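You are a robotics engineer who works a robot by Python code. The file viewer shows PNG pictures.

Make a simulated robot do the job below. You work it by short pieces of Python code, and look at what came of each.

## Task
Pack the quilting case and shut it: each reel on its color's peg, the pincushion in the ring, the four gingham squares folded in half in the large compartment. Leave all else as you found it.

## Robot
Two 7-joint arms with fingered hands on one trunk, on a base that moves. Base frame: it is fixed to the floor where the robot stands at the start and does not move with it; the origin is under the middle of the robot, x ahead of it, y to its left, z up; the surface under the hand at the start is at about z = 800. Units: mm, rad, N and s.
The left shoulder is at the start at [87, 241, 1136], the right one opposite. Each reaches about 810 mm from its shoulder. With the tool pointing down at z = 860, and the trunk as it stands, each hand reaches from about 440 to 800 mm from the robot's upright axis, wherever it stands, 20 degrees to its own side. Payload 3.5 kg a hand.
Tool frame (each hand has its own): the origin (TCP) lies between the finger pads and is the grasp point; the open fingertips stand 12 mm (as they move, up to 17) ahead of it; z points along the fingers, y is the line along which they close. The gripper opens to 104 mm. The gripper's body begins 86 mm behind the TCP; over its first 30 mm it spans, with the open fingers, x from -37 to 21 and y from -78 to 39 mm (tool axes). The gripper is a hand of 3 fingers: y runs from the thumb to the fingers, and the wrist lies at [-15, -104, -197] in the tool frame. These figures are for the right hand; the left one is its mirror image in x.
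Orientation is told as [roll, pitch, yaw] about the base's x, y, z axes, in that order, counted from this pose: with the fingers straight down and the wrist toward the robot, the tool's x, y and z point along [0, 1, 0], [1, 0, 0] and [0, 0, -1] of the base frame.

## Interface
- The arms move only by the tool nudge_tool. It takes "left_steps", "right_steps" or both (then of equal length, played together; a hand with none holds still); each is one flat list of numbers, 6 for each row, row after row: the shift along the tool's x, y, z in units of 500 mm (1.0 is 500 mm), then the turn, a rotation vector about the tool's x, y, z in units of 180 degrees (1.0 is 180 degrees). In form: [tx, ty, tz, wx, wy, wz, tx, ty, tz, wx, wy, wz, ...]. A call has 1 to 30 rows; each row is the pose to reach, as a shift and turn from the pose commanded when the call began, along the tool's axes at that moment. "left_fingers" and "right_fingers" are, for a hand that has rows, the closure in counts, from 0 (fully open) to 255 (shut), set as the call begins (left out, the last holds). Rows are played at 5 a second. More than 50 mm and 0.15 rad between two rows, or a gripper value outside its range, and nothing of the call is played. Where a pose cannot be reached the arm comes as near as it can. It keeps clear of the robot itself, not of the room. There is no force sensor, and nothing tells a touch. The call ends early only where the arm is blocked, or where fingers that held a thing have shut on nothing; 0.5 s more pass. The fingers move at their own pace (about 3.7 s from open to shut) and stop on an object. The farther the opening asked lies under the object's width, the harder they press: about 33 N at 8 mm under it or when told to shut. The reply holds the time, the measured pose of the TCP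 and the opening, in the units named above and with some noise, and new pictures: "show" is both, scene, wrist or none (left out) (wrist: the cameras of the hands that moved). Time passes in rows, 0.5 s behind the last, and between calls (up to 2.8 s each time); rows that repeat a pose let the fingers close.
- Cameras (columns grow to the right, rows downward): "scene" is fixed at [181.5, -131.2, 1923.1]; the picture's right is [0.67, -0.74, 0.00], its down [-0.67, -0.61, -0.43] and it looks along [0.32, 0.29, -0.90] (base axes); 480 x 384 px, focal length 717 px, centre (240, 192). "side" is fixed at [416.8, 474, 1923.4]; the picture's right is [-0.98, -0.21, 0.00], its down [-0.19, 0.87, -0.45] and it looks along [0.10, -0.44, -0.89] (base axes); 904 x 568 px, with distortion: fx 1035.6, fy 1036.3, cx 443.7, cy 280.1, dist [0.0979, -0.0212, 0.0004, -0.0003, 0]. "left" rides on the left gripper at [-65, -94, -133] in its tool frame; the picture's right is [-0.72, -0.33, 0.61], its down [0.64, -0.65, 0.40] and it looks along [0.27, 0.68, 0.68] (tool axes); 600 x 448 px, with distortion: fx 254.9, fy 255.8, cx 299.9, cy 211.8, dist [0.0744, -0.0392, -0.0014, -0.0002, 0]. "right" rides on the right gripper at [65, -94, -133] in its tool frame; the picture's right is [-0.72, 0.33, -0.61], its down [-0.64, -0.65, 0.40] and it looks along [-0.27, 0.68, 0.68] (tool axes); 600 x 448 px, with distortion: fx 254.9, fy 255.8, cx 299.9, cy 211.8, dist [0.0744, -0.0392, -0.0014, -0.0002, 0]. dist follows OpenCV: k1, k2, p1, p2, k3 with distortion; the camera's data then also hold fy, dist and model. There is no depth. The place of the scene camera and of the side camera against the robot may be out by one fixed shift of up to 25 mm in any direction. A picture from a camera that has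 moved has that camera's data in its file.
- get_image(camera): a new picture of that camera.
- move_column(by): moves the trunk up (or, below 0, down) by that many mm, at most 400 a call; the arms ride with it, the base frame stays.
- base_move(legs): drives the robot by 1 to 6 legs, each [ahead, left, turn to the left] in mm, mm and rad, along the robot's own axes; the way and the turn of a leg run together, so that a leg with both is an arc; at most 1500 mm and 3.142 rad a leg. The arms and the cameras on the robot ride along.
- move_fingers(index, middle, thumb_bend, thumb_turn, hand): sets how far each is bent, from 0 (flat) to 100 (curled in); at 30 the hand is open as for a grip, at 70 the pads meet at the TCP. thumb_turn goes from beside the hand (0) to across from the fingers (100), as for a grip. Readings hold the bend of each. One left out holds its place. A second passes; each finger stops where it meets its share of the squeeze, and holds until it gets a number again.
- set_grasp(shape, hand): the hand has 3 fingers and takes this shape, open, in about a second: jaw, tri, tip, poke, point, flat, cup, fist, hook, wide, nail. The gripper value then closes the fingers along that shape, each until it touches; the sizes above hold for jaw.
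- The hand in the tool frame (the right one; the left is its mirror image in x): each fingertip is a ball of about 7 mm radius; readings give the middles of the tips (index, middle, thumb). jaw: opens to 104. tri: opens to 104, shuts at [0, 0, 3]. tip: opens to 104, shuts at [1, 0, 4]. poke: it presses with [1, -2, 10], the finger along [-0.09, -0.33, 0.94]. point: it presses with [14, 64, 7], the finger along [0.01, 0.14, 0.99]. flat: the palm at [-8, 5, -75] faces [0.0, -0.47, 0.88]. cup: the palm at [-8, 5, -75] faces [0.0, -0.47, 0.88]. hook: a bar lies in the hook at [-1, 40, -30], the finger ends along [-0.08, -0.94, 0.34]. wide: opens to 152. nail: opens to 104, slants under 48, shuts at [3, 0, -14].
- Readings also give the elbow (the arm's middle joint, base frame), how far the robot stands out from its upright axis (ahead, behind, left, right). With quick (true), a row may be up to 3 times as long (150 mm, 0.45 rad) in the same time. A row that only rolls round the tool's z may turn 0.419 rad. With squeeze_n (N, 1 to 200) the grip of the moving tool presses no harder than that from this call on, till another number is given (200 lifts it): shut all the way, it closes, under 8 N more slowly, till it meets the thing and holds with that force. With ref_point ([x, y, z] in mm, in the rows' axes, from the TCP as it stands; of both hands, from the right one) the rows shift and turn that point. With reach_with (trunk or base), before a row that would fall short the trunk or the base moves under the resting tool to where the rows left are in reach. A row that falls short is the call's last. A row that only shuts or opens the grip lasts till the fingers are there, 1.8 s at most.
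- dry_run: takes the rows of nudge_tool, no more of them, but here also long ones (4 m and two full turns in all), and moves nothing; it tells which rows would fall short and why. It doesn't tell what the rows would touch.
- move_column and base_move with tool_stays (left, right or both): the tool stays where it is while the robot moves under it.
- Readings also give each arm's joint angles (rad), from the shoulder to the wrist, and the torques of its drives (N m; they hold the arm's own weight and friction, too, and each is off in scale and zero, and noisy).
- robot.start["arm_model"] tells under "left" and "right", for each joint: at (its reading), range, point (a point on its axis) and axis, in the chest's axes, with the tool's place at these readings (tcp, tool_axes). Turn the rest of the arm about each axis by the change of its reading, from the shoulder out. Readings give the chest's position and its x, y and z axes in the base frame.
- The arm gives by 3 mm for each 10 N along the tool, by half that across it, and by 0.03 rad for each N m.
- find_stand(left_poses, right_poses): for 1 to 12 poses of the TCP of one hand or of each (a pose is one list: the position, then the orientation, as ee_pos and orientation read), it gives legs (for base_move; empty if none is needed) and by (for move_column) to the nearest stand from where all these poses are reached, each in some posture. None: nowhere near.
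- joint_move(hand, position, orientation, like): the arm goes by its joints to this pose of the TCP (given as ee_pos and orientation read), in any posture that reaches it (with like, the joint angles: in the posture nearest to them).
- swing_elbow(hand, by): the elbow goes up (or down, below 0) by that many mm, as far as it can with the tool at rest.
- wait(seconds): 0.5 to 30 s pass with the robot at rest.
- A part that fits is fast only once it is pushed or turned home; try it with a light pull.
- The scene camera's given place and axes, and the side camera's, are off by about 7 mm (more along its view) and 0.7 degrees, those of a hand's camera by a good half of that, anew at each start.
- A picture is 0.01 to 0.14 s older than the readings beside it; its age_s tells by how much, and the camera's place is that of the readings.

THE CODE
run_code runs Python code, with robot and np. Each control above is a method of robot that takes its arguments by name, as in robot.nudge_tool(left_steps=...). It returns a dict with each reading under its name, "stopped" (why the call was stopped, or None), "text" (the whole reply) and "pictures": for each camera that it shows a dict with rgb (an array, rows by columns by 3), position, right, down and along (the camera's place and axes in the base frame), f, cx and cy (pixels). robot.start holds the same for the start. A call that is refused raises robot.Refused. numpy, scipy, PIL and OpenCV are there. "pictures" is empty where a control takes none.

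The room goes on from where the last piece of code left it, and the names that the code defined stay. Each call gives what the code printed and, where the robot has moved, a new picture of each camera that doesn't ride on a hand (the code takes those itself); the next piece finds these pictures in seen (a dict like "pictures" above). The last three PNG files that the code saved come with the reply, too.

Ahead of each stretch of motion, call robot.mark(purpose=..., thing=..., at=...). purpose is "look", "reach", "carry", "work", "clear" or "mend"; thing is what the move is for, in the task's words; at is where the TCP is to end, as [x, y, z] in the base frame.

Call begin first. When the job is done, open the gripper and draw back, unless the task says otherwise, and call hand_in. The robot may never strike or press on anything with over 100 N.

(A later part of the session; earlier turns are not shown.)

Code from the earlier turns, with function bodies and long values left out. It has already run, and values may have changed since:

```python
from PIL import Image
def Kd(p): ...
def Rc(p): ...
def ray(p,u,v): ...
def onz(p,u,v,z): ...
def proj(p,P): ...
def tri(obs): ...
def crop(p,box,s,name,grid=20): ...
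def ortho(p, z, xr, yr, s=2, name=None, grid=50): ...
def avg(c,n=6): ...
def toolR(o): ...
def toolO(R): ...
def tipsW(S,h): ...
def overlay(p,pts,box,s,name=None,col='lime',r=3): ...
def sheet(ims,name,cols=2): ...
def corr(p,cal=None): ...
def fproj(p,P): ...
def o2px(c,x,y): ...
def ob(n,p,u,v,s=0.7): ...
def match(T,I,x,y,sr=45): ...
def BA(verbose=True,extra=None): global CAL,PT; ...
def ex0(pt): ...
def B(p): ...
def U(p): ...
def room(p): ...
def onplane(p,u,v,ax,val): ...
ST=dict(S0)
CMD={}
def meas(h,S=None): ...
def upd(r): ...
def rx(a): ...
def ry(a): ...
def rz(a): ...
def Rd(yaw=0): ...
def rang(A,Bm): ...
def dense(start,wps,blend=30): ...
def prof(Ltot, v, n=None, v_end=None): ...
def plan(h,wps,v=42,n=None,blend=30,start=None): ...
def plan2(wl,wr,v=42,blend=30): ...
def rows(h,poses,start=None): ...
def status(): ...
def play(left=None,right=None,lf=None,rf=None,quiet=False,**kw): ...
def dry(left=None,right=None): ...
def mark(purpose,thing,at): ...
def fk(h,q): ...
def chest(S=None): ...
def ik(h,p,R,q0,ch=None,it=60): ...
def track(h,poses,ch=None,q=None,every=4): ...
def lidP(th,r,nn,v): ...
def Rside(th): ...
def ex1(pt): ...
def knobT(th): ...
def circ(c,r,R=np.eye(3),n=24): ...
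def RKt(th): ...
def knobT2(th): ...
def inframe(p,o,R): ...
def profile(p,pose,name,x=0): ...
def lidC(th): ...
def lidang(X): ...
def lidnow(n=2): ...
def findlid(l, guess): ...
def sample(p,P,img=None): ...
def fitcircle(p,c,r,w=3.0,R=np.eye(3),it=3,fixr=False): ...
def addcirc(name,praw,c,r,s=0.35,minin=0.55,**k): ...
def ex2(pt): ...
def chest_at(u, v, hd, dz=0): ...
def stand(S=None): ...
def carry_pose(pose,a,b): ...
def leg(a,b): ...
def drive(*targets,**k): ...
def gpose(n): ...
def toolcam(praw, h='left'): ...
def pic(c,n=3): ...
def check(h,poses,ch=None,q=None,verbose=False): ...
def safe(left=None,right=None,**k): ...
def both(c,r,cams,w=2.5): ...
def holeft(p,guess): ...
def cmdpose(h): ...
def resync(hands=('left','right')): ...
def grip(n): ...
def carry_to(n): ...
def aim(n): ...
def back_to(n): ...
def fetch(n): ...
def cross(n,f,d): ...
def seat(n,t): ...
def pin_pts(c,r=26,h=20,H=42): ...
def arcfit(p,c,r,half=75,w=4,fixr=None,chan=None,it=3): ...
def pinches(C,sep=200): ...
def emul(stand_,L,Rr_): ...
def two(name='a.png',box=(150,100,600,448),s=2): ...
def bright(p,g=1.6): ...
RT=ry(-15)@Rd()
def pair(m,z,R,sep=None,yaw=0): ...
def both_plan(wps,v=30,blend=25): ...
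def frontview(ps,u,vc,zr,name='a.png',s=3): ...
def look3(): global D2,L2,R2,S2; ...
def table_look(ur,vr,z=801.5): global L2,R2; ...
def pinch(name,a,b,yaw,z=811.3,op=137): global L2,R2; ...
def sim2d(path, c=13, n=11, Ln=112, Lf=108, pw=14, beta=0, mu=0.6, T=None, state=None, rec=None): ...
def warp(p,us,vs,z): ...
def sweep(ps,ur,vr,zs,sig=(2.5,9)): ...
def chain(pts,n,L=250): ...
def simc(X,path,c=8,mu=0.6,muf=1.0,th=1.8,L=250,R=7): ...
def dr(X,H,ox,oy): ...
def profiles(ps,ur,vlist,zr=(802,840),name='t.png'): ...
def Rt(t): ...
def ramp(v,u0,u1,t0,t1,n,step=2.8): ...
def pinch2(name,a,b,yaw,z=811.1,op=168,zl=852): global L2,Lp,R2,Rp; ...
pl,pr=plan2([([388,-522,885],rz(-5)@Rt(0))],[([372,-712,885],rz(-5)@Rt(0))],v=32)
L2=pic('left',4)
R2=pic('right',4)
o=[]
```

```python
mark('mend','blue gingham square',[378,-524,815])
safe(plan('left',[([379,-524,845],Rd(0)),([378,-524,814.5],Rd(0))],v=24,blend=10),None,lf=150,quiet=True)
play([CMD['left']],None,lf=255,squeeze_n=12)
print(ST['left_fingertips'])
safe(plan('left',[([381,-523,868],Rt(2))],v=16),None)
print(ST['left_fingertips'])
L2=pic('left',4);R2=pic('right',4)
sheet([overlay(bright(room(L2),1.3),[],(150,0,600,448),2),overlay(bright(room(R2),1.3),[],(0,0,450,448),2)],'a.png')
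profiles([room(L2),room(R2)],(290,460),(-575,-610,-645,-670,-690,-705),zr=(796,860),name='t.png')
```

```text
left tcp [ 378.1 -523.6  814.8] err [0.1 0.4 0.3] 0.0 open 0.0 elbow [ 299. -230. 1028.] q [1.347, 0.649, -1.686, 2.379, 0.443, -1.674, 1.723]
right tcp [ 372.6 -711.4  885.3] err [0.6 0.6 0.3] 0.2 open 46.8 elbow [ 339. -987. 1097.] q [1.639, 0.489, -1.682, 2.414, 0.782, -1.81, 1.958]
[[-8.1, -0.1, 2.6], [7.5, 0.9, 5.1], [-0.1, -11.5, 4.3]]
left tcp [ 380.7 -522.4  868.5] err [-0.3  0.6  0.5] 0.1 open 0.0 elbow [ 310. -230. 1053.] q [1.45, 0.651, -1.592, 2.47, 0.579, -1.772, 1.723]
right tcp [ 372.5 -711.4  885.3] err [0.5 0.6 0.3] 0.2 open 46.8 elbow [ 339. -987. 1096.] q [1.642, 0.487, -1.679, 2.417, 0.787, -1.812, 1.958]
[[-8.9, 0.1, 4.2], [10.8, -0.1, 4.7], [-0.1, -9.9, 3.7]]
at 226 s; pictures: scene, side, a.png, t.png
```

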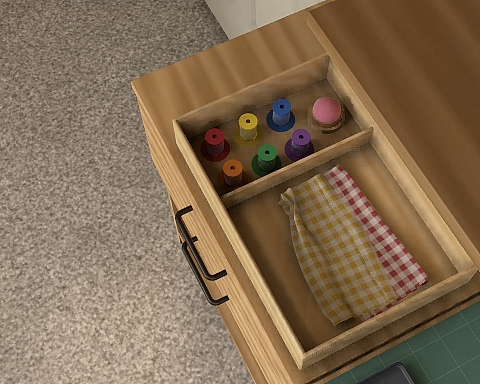

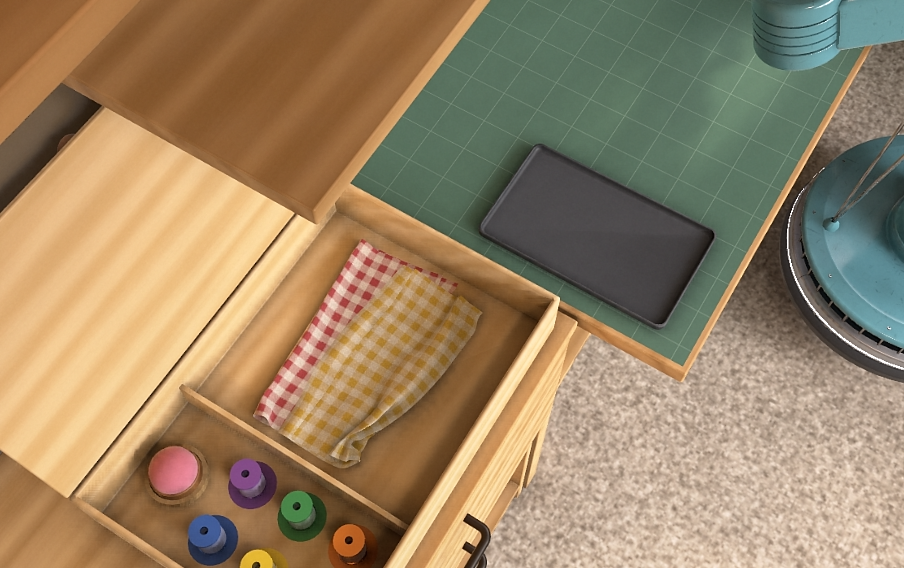

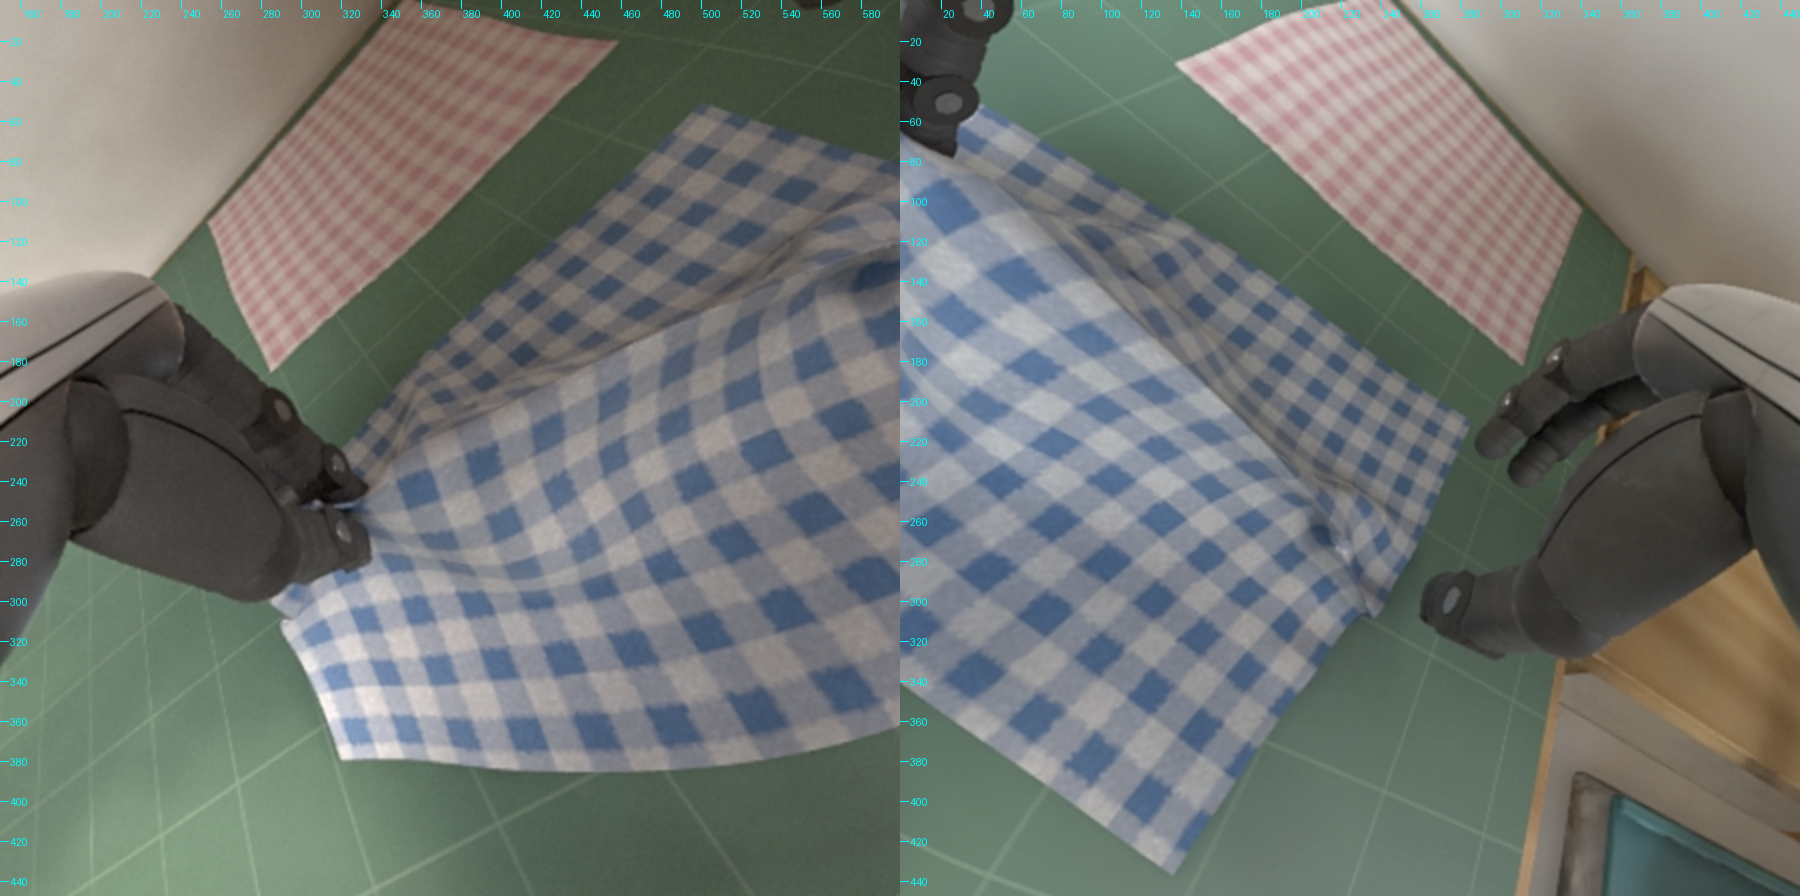

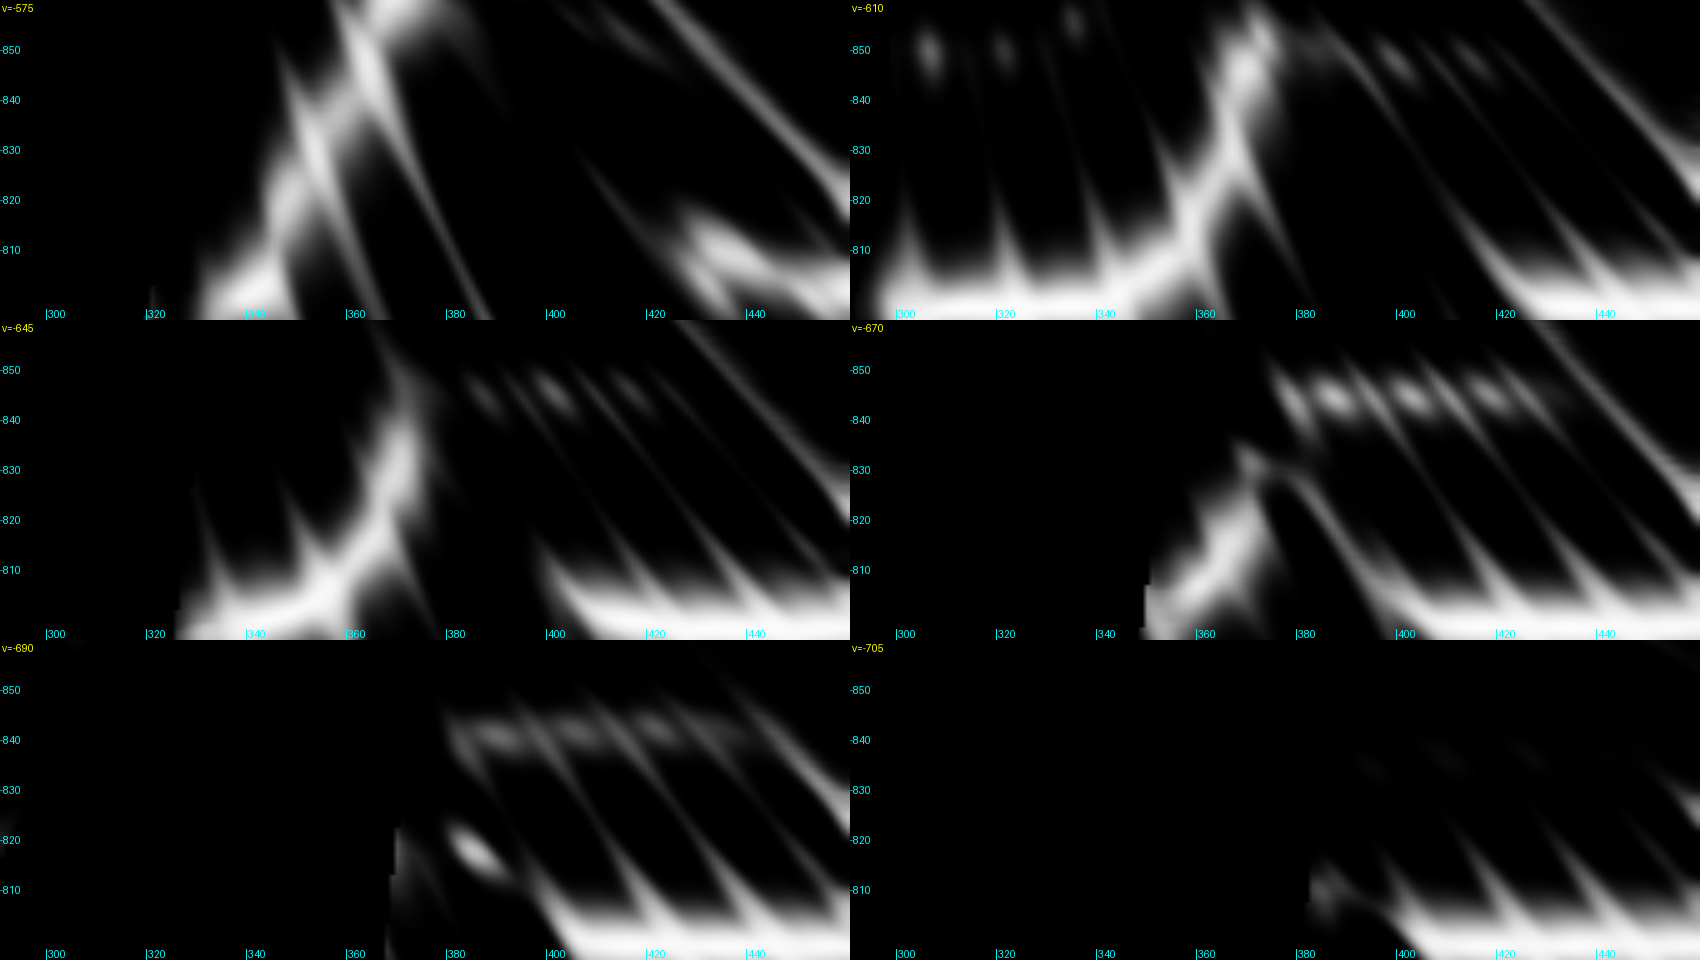

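```python
o=[]
for z in (802,822):
    ortho(bright(room(R2),1.4),z,(320,430),(-745,-630),7,'t.png',grid=25); o.append(Image.open('t.png').copy())
sheet(o,'t.png')
sheet([overlay(bright(room(R2),1.3),[],(160,200,280,340),7),overlay(bright(room(L2),1.3),[],(480,70,600,210),7)],'a.png')
```

```text
at 226 s; pictures: t.png, a.png
```

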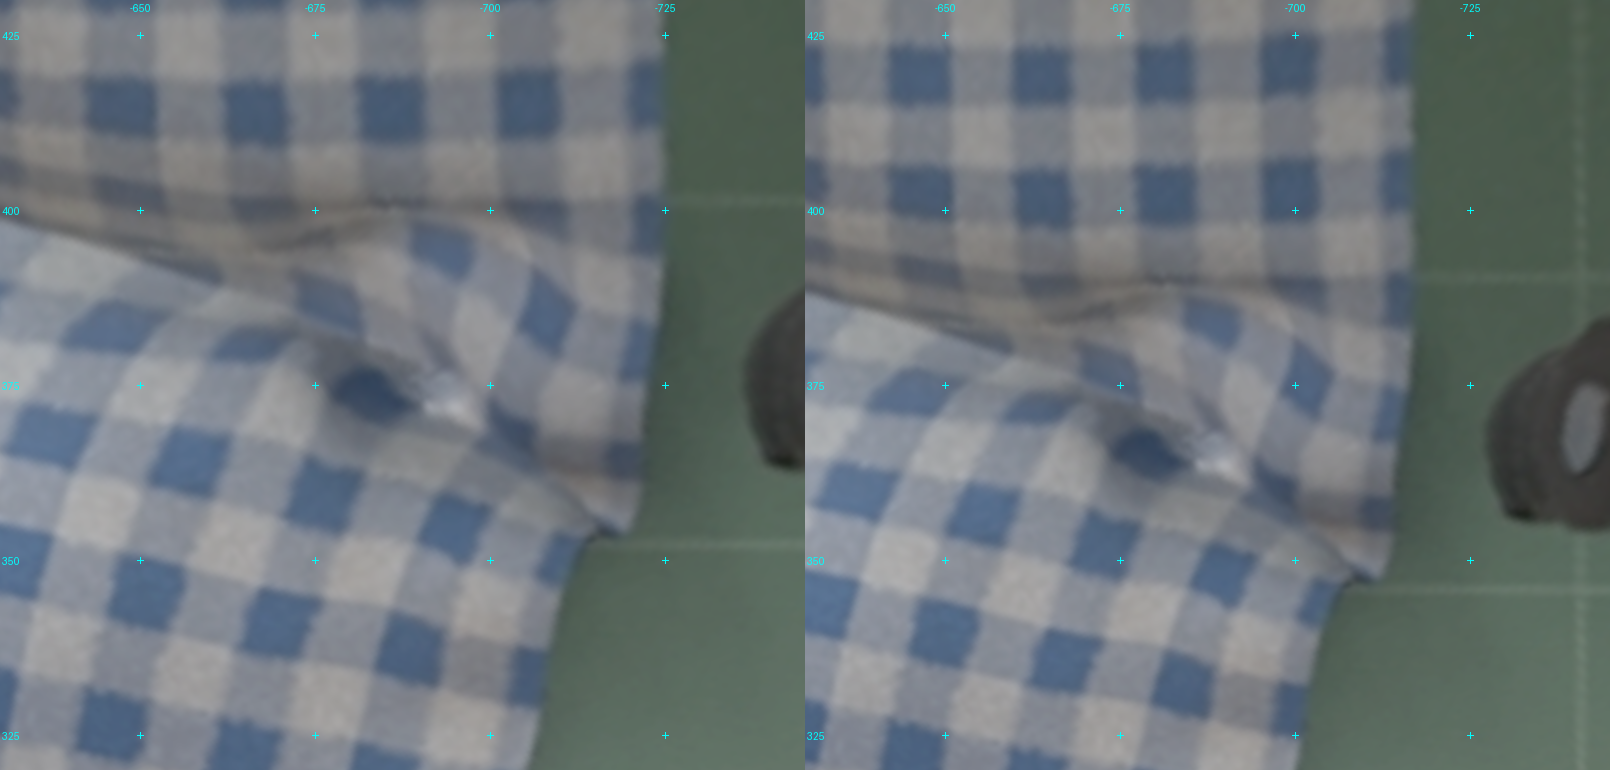

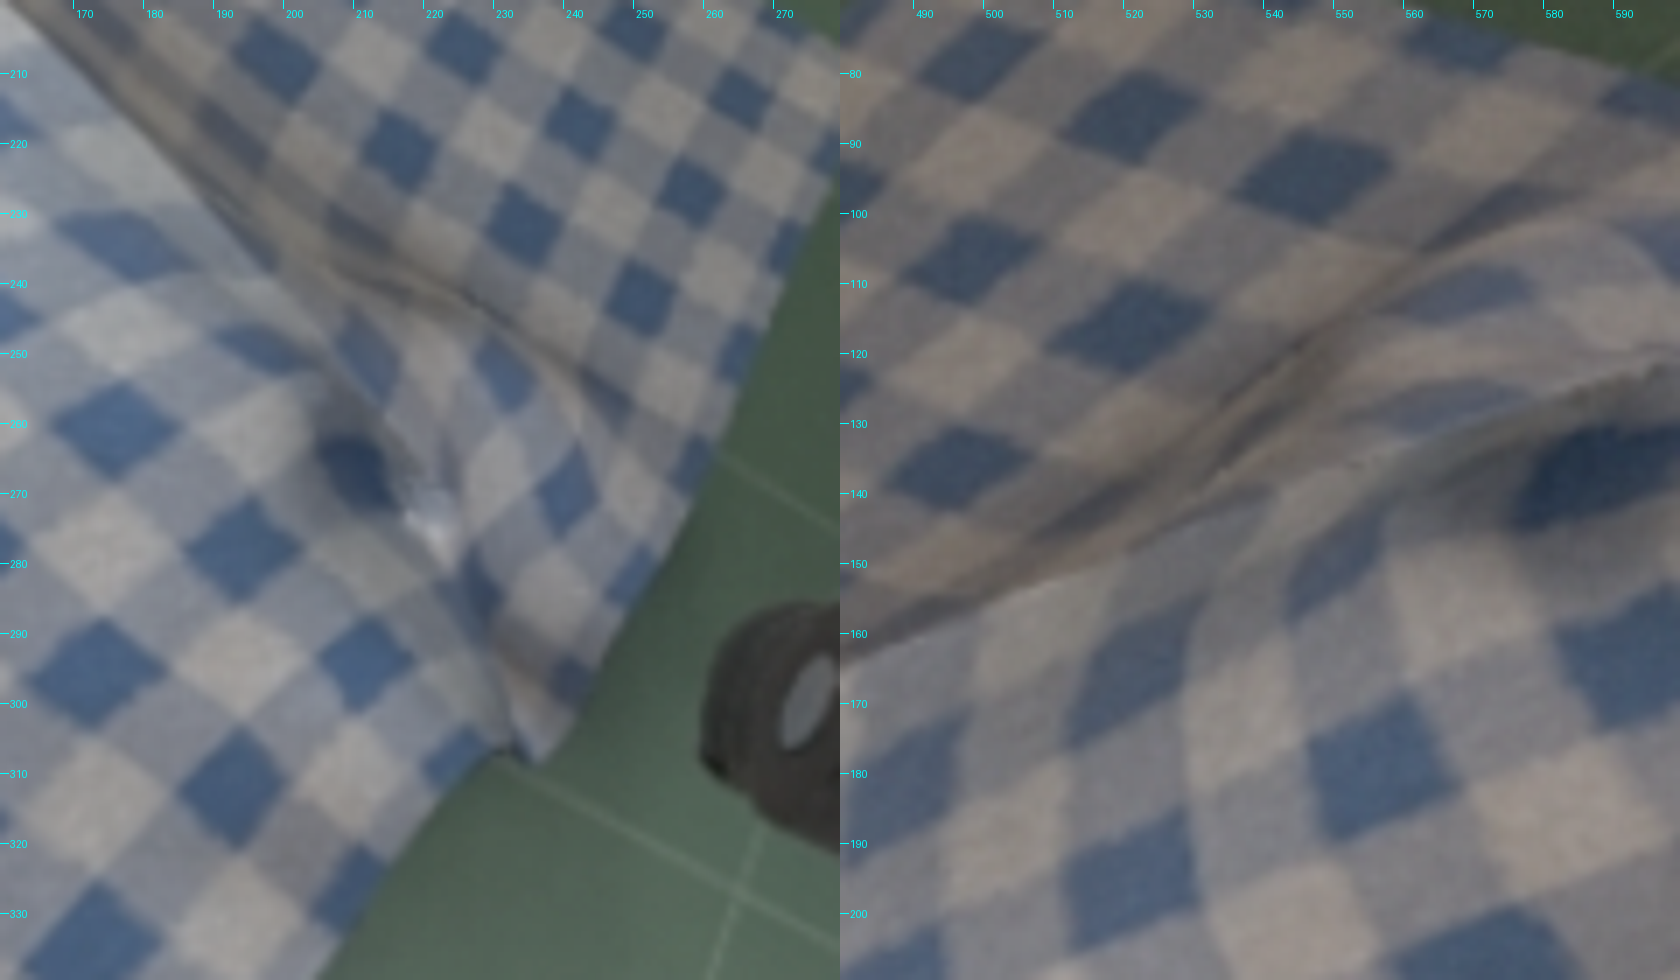

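```python
mark('mend','blue gingham square',[372,-688,815])
safe(None,plan('right',[([372,-700,846],Rd(-2)),([372,-688,835],Rd(-2)),([372,-688,814.5],Rd(-2))],v=20,blend=8),rf=145,quiet=True)
play(None,[CMD['right']],rf=255,squeeze_n=12)
print(ST['right_fingertips'])
safe(None,plan('right',[([375,-692,840],Rt(1)),([381,-701,868],Rt(2))],v=16))
print(ST['right_fingertips'])
L2=pic('left',4);R2=pic('right',4)
sheet([overlay(bright(room(L2),1.3),[],(150,0,600,448),2),overlay(bright(room(R2),1.3),[],(0,0,450,448),2)],'a.png')
```

```text
left tcp [ 381.1 -522.2  868. ] err [ 0.1  0.8 -0. ] 0.1 open 0.0 elbow [ 310. -229. 1054.] q [1.447, 0.653, -1.595, 2.464, 0.574, -1.766, 1.723]
right tcp [ 372.1 -687.7  814.6] err [0.1 0.3 0.1] 0.3 open 0.0 elbow [ 339. -966. 1056.] q [1.513, 0.408, -1.838, 2.285, 0.565, -1.705, 1.955]
[[10.0, 1.3, 4.4], [-7.3, 2.4, 4.9], [1.3, -9.5, 3.8]]
left tcp [ 381.2 -522.4  868.1] err [0.2 0.6 0.1] 0.1 open 0.0 elbow [ 310. -230. 1054.] q [1.449, 0.653, -1.593, 2.466, 0.576, -1.768, 1.723]
right tcp [ 381.  -701.   867.9] err [ 0.   0.  -0.1] 0.2 open 0.0 elbow [ 340. -985. 1091.] q [1.627, 0.478, -1.752, 2.384, 0.674, -1.73, 1.895]
[[10.0, 1.3, 4.4], [-6.2, 0.6, 4.5], [1.3, -9.5, 3.8]]
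at 232 s; pictures: scene, side, a.png
```

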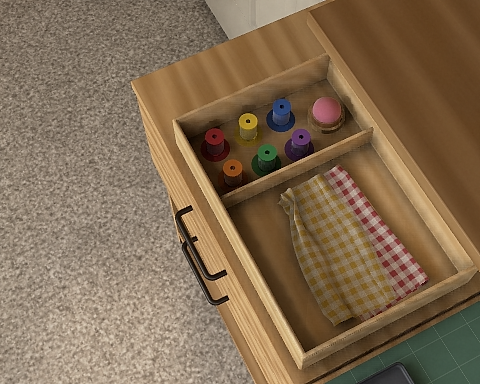

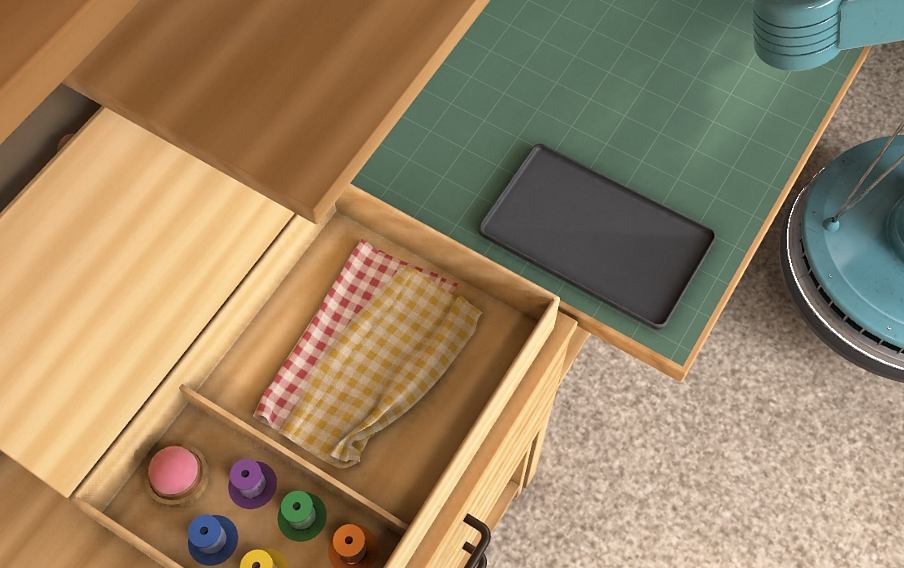

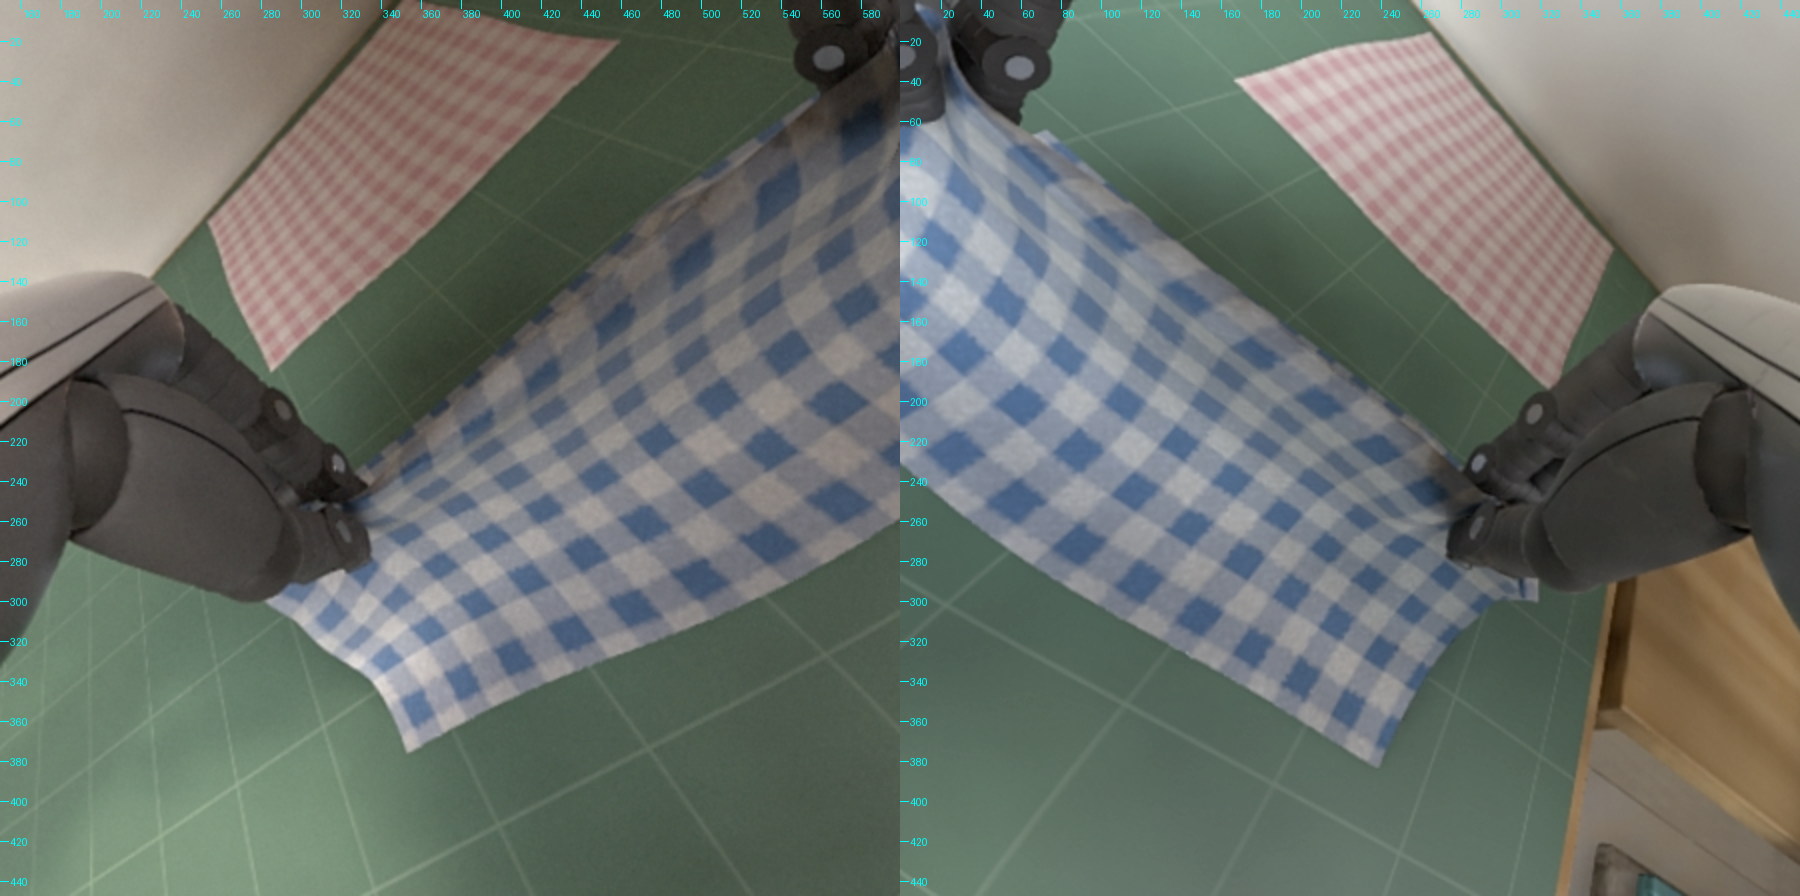

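```python
SEP=178.
mark('carry','blue gingham square',[496,-533,1042])
pl,pr=both_plan([pair([400,-613],920,Rt(5)),pair([440,-617],995,Rt(11)),pair([496,-622],1042,RT)],v=22,blend=40)
safe(pl,pr)
L2=pic('left',3);R2=pic('right',3)
sheet([overlay(bright(room(L2),1.3),[],(150,0,600,448),2),overlay(bright(room(R2),1.3),[],(0,0,450,448),2)],'a.png')
```

```text
left tcp [ 496.2 -532.5 1042.1] err [0.2 0.5 0.1] 0.3 open 0.0 elbow [ 331. -245. 1143.] q [1.772, 0.59, -1.309, 2.192, 0.815, -1.745, 1.438]
right tcp [ 496.1 -710.8 1042.1] err [0.1 0.2 0.1] 0.2 open 0.0 elbow [  329. -1004.  1184.] q [1.941, 0.55, -1.494, 2.161, 0.883, -1.644, 1.557]
at 237 s; pictures: scene, side, a.png
```

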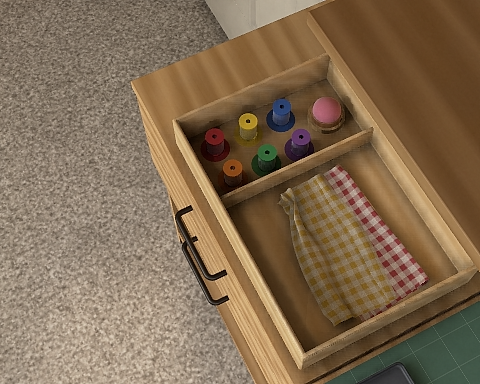

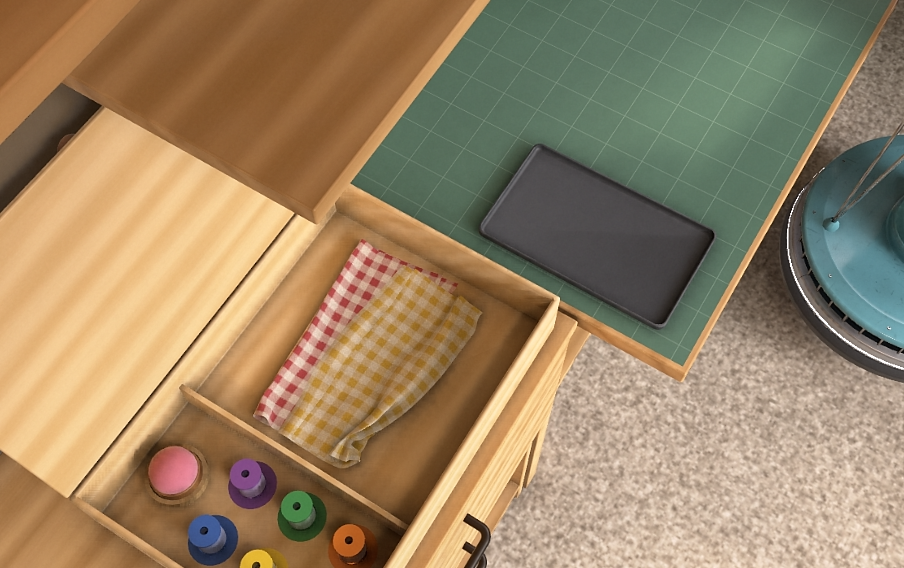

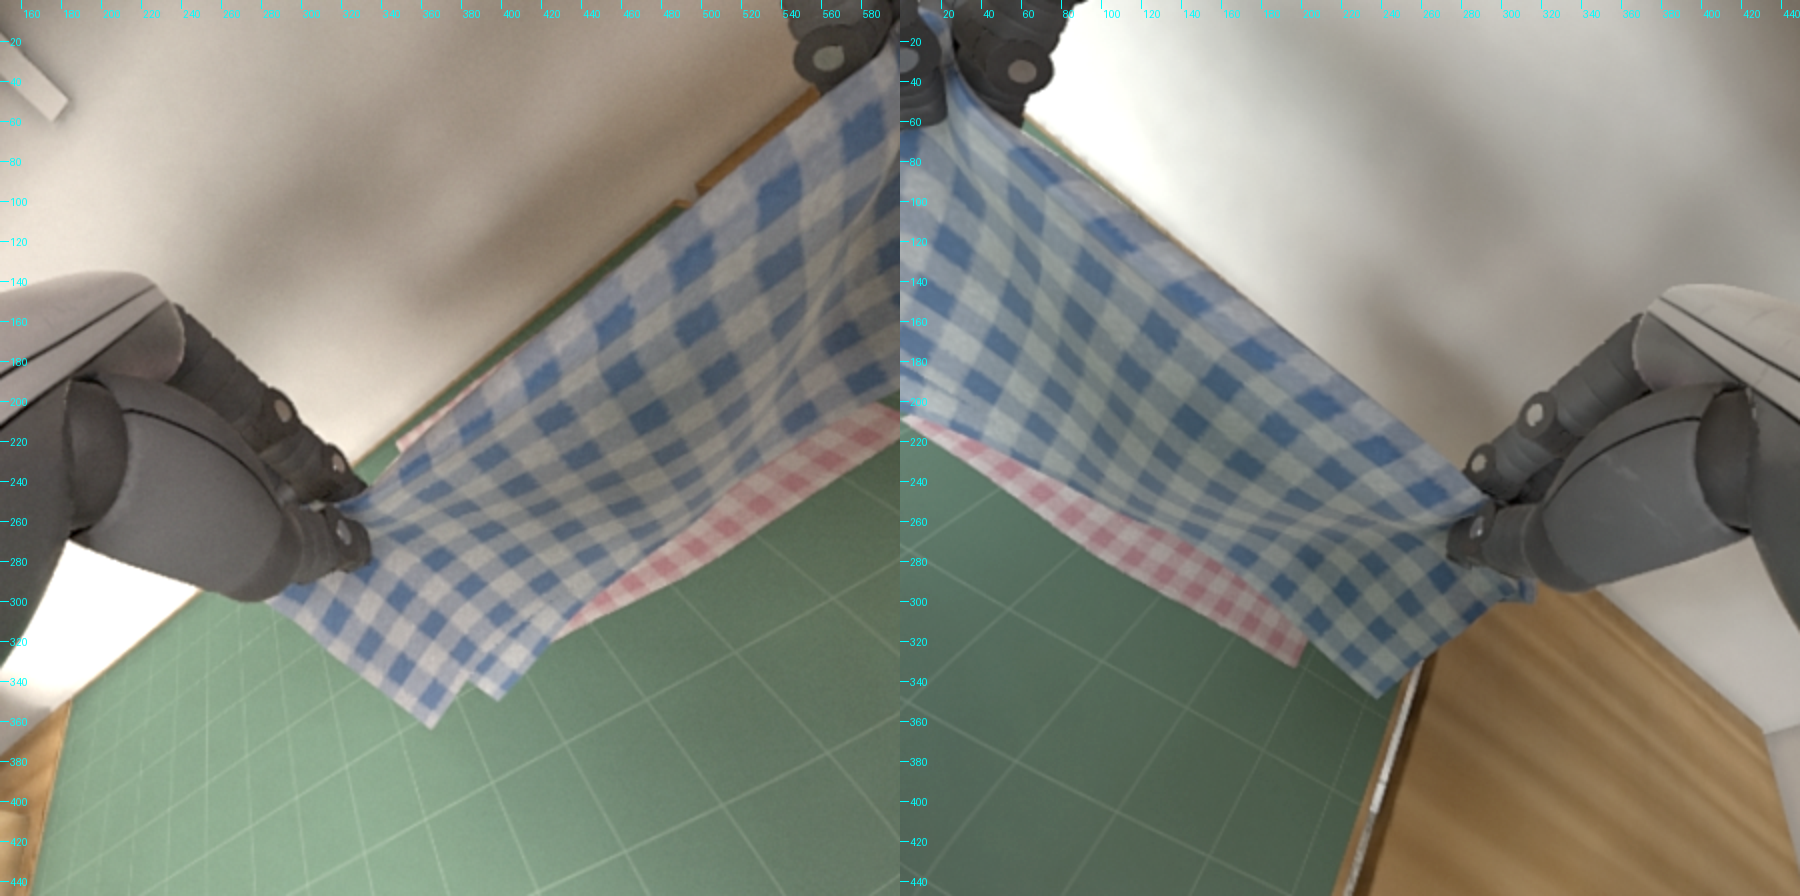

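```python
mark('carry','blue gingham square',[500,337,1042])
drive([-20,246,0])
look3()
```

```text
legs [[1.534, 871.585, 0.005]] stopped None stand [-14.  254.6  -1.1]
left tcp [ 508.   346.1 1041.9] err [-0.   0.  -0.1] 0.1 open 0.0 elbow [ 346.  636. 1143.] q [1.772, 0.592, -1.309, 2.194, 0.813, -1.745, 1.44]
right tcp [ 505.8  167.9 1041.8] err [0.2 0.  0.1] 0.1 open 0.0 elbow [ 336. -123. 1184.] q [1.941, 0.548, -1.494, 2.162, 0.881, -1.646, 1.559]
at 244 s; pictures: scene, side, a.png, t.png
```

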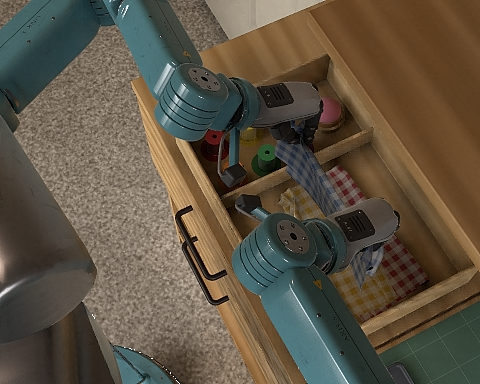

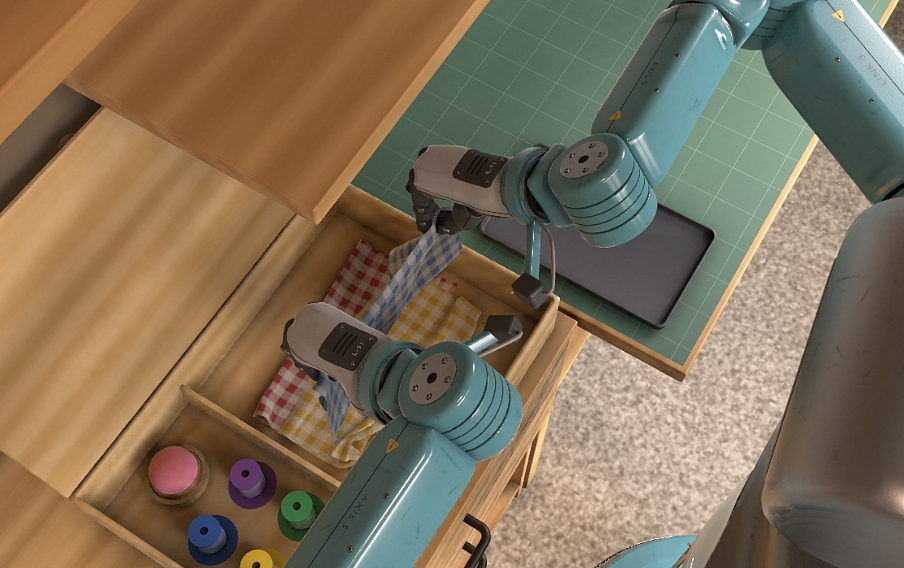

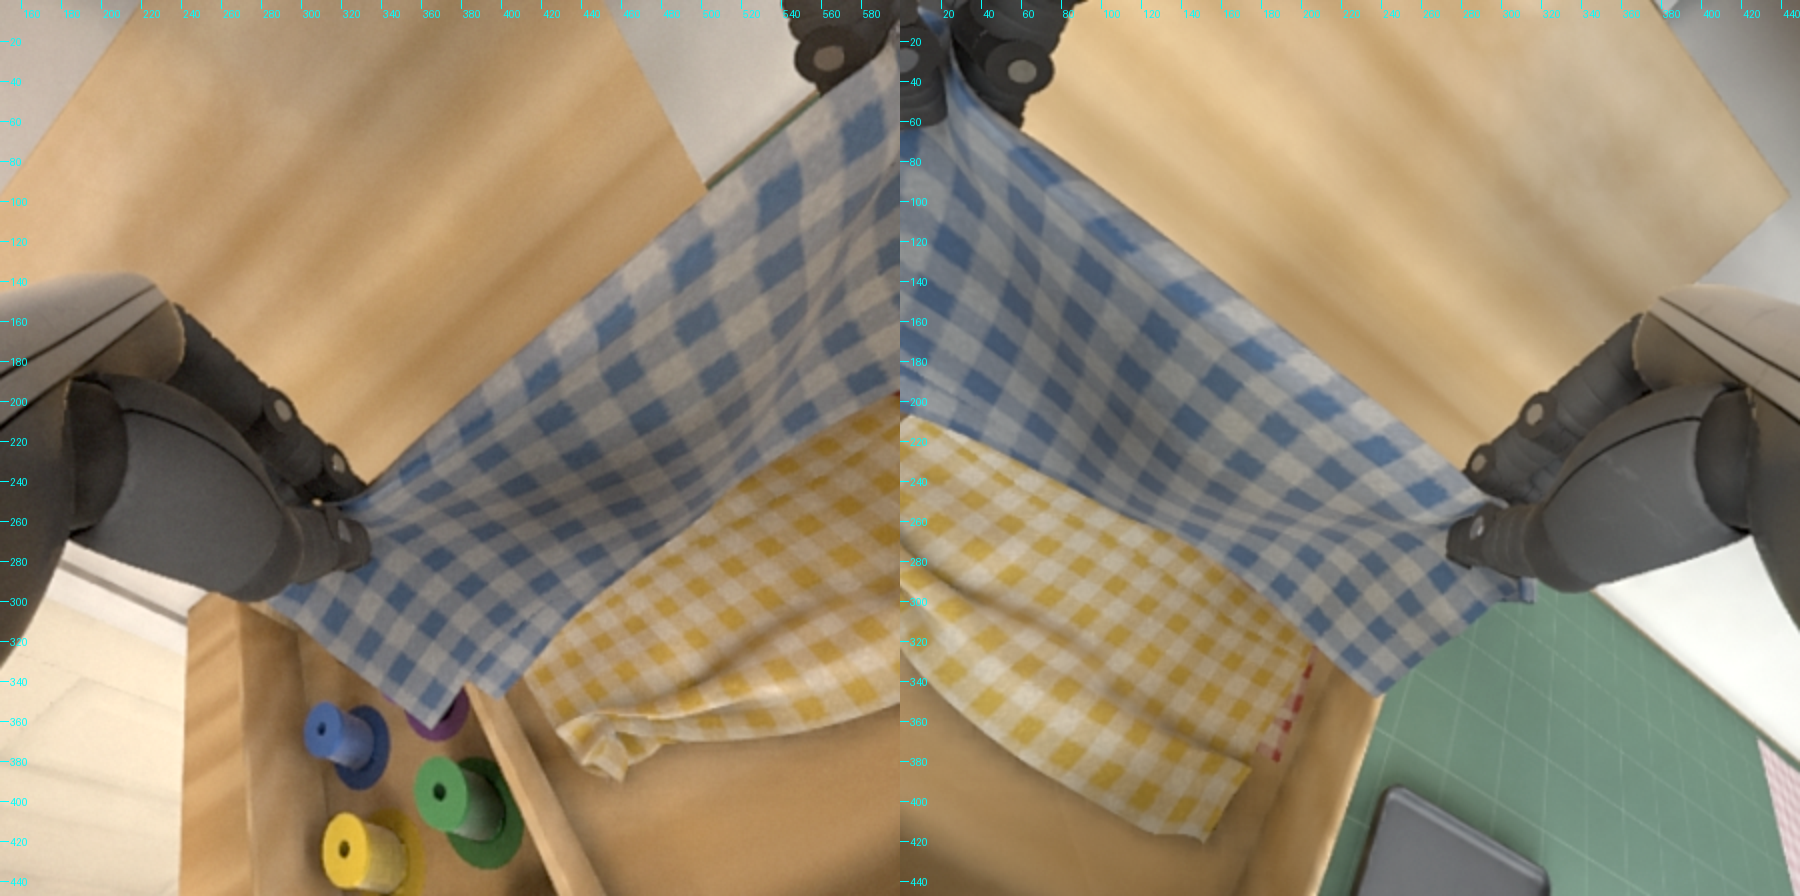

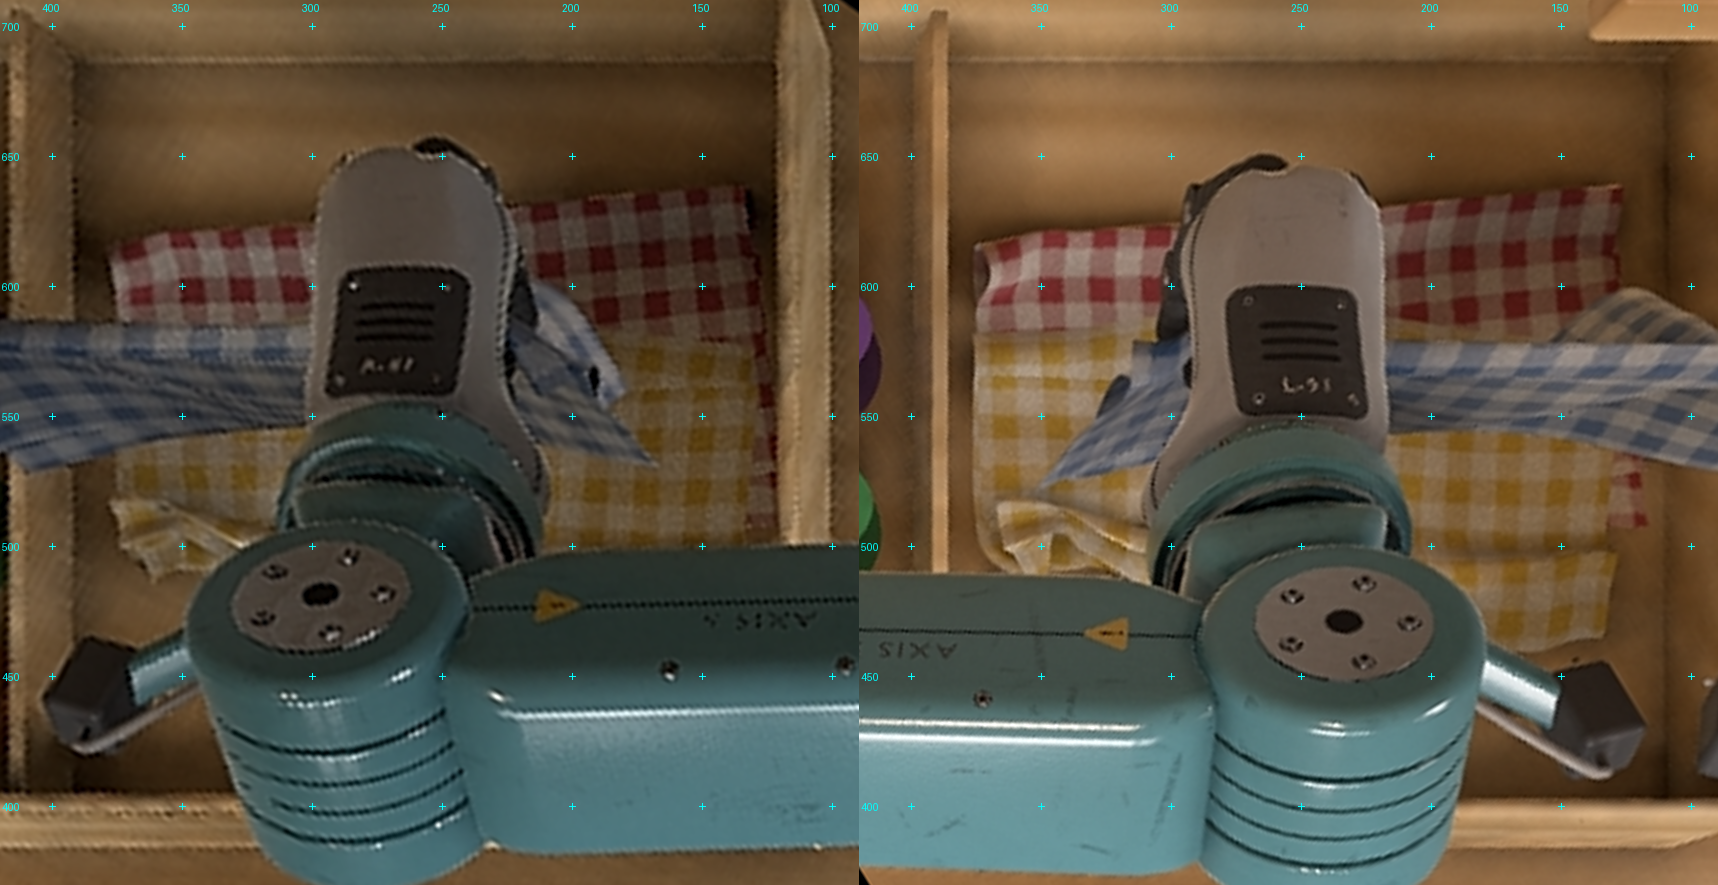

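```python
D2=pic('side',6);S2=pic('scene',6)
sheet([overlay(bright(room(D2),1.4),[],(290,350,370,450),8),overlay(bright(room(D2),1.4),[],(375,210,485,310),8),overlay(bright(room(S2),1.7),[],(335,220,415,300),10),overlay(bright(room(S2),1.7),[],(255,120,345,200),10)],'a.png',2)
```

```text
at 244 s; pictures: a.png
```

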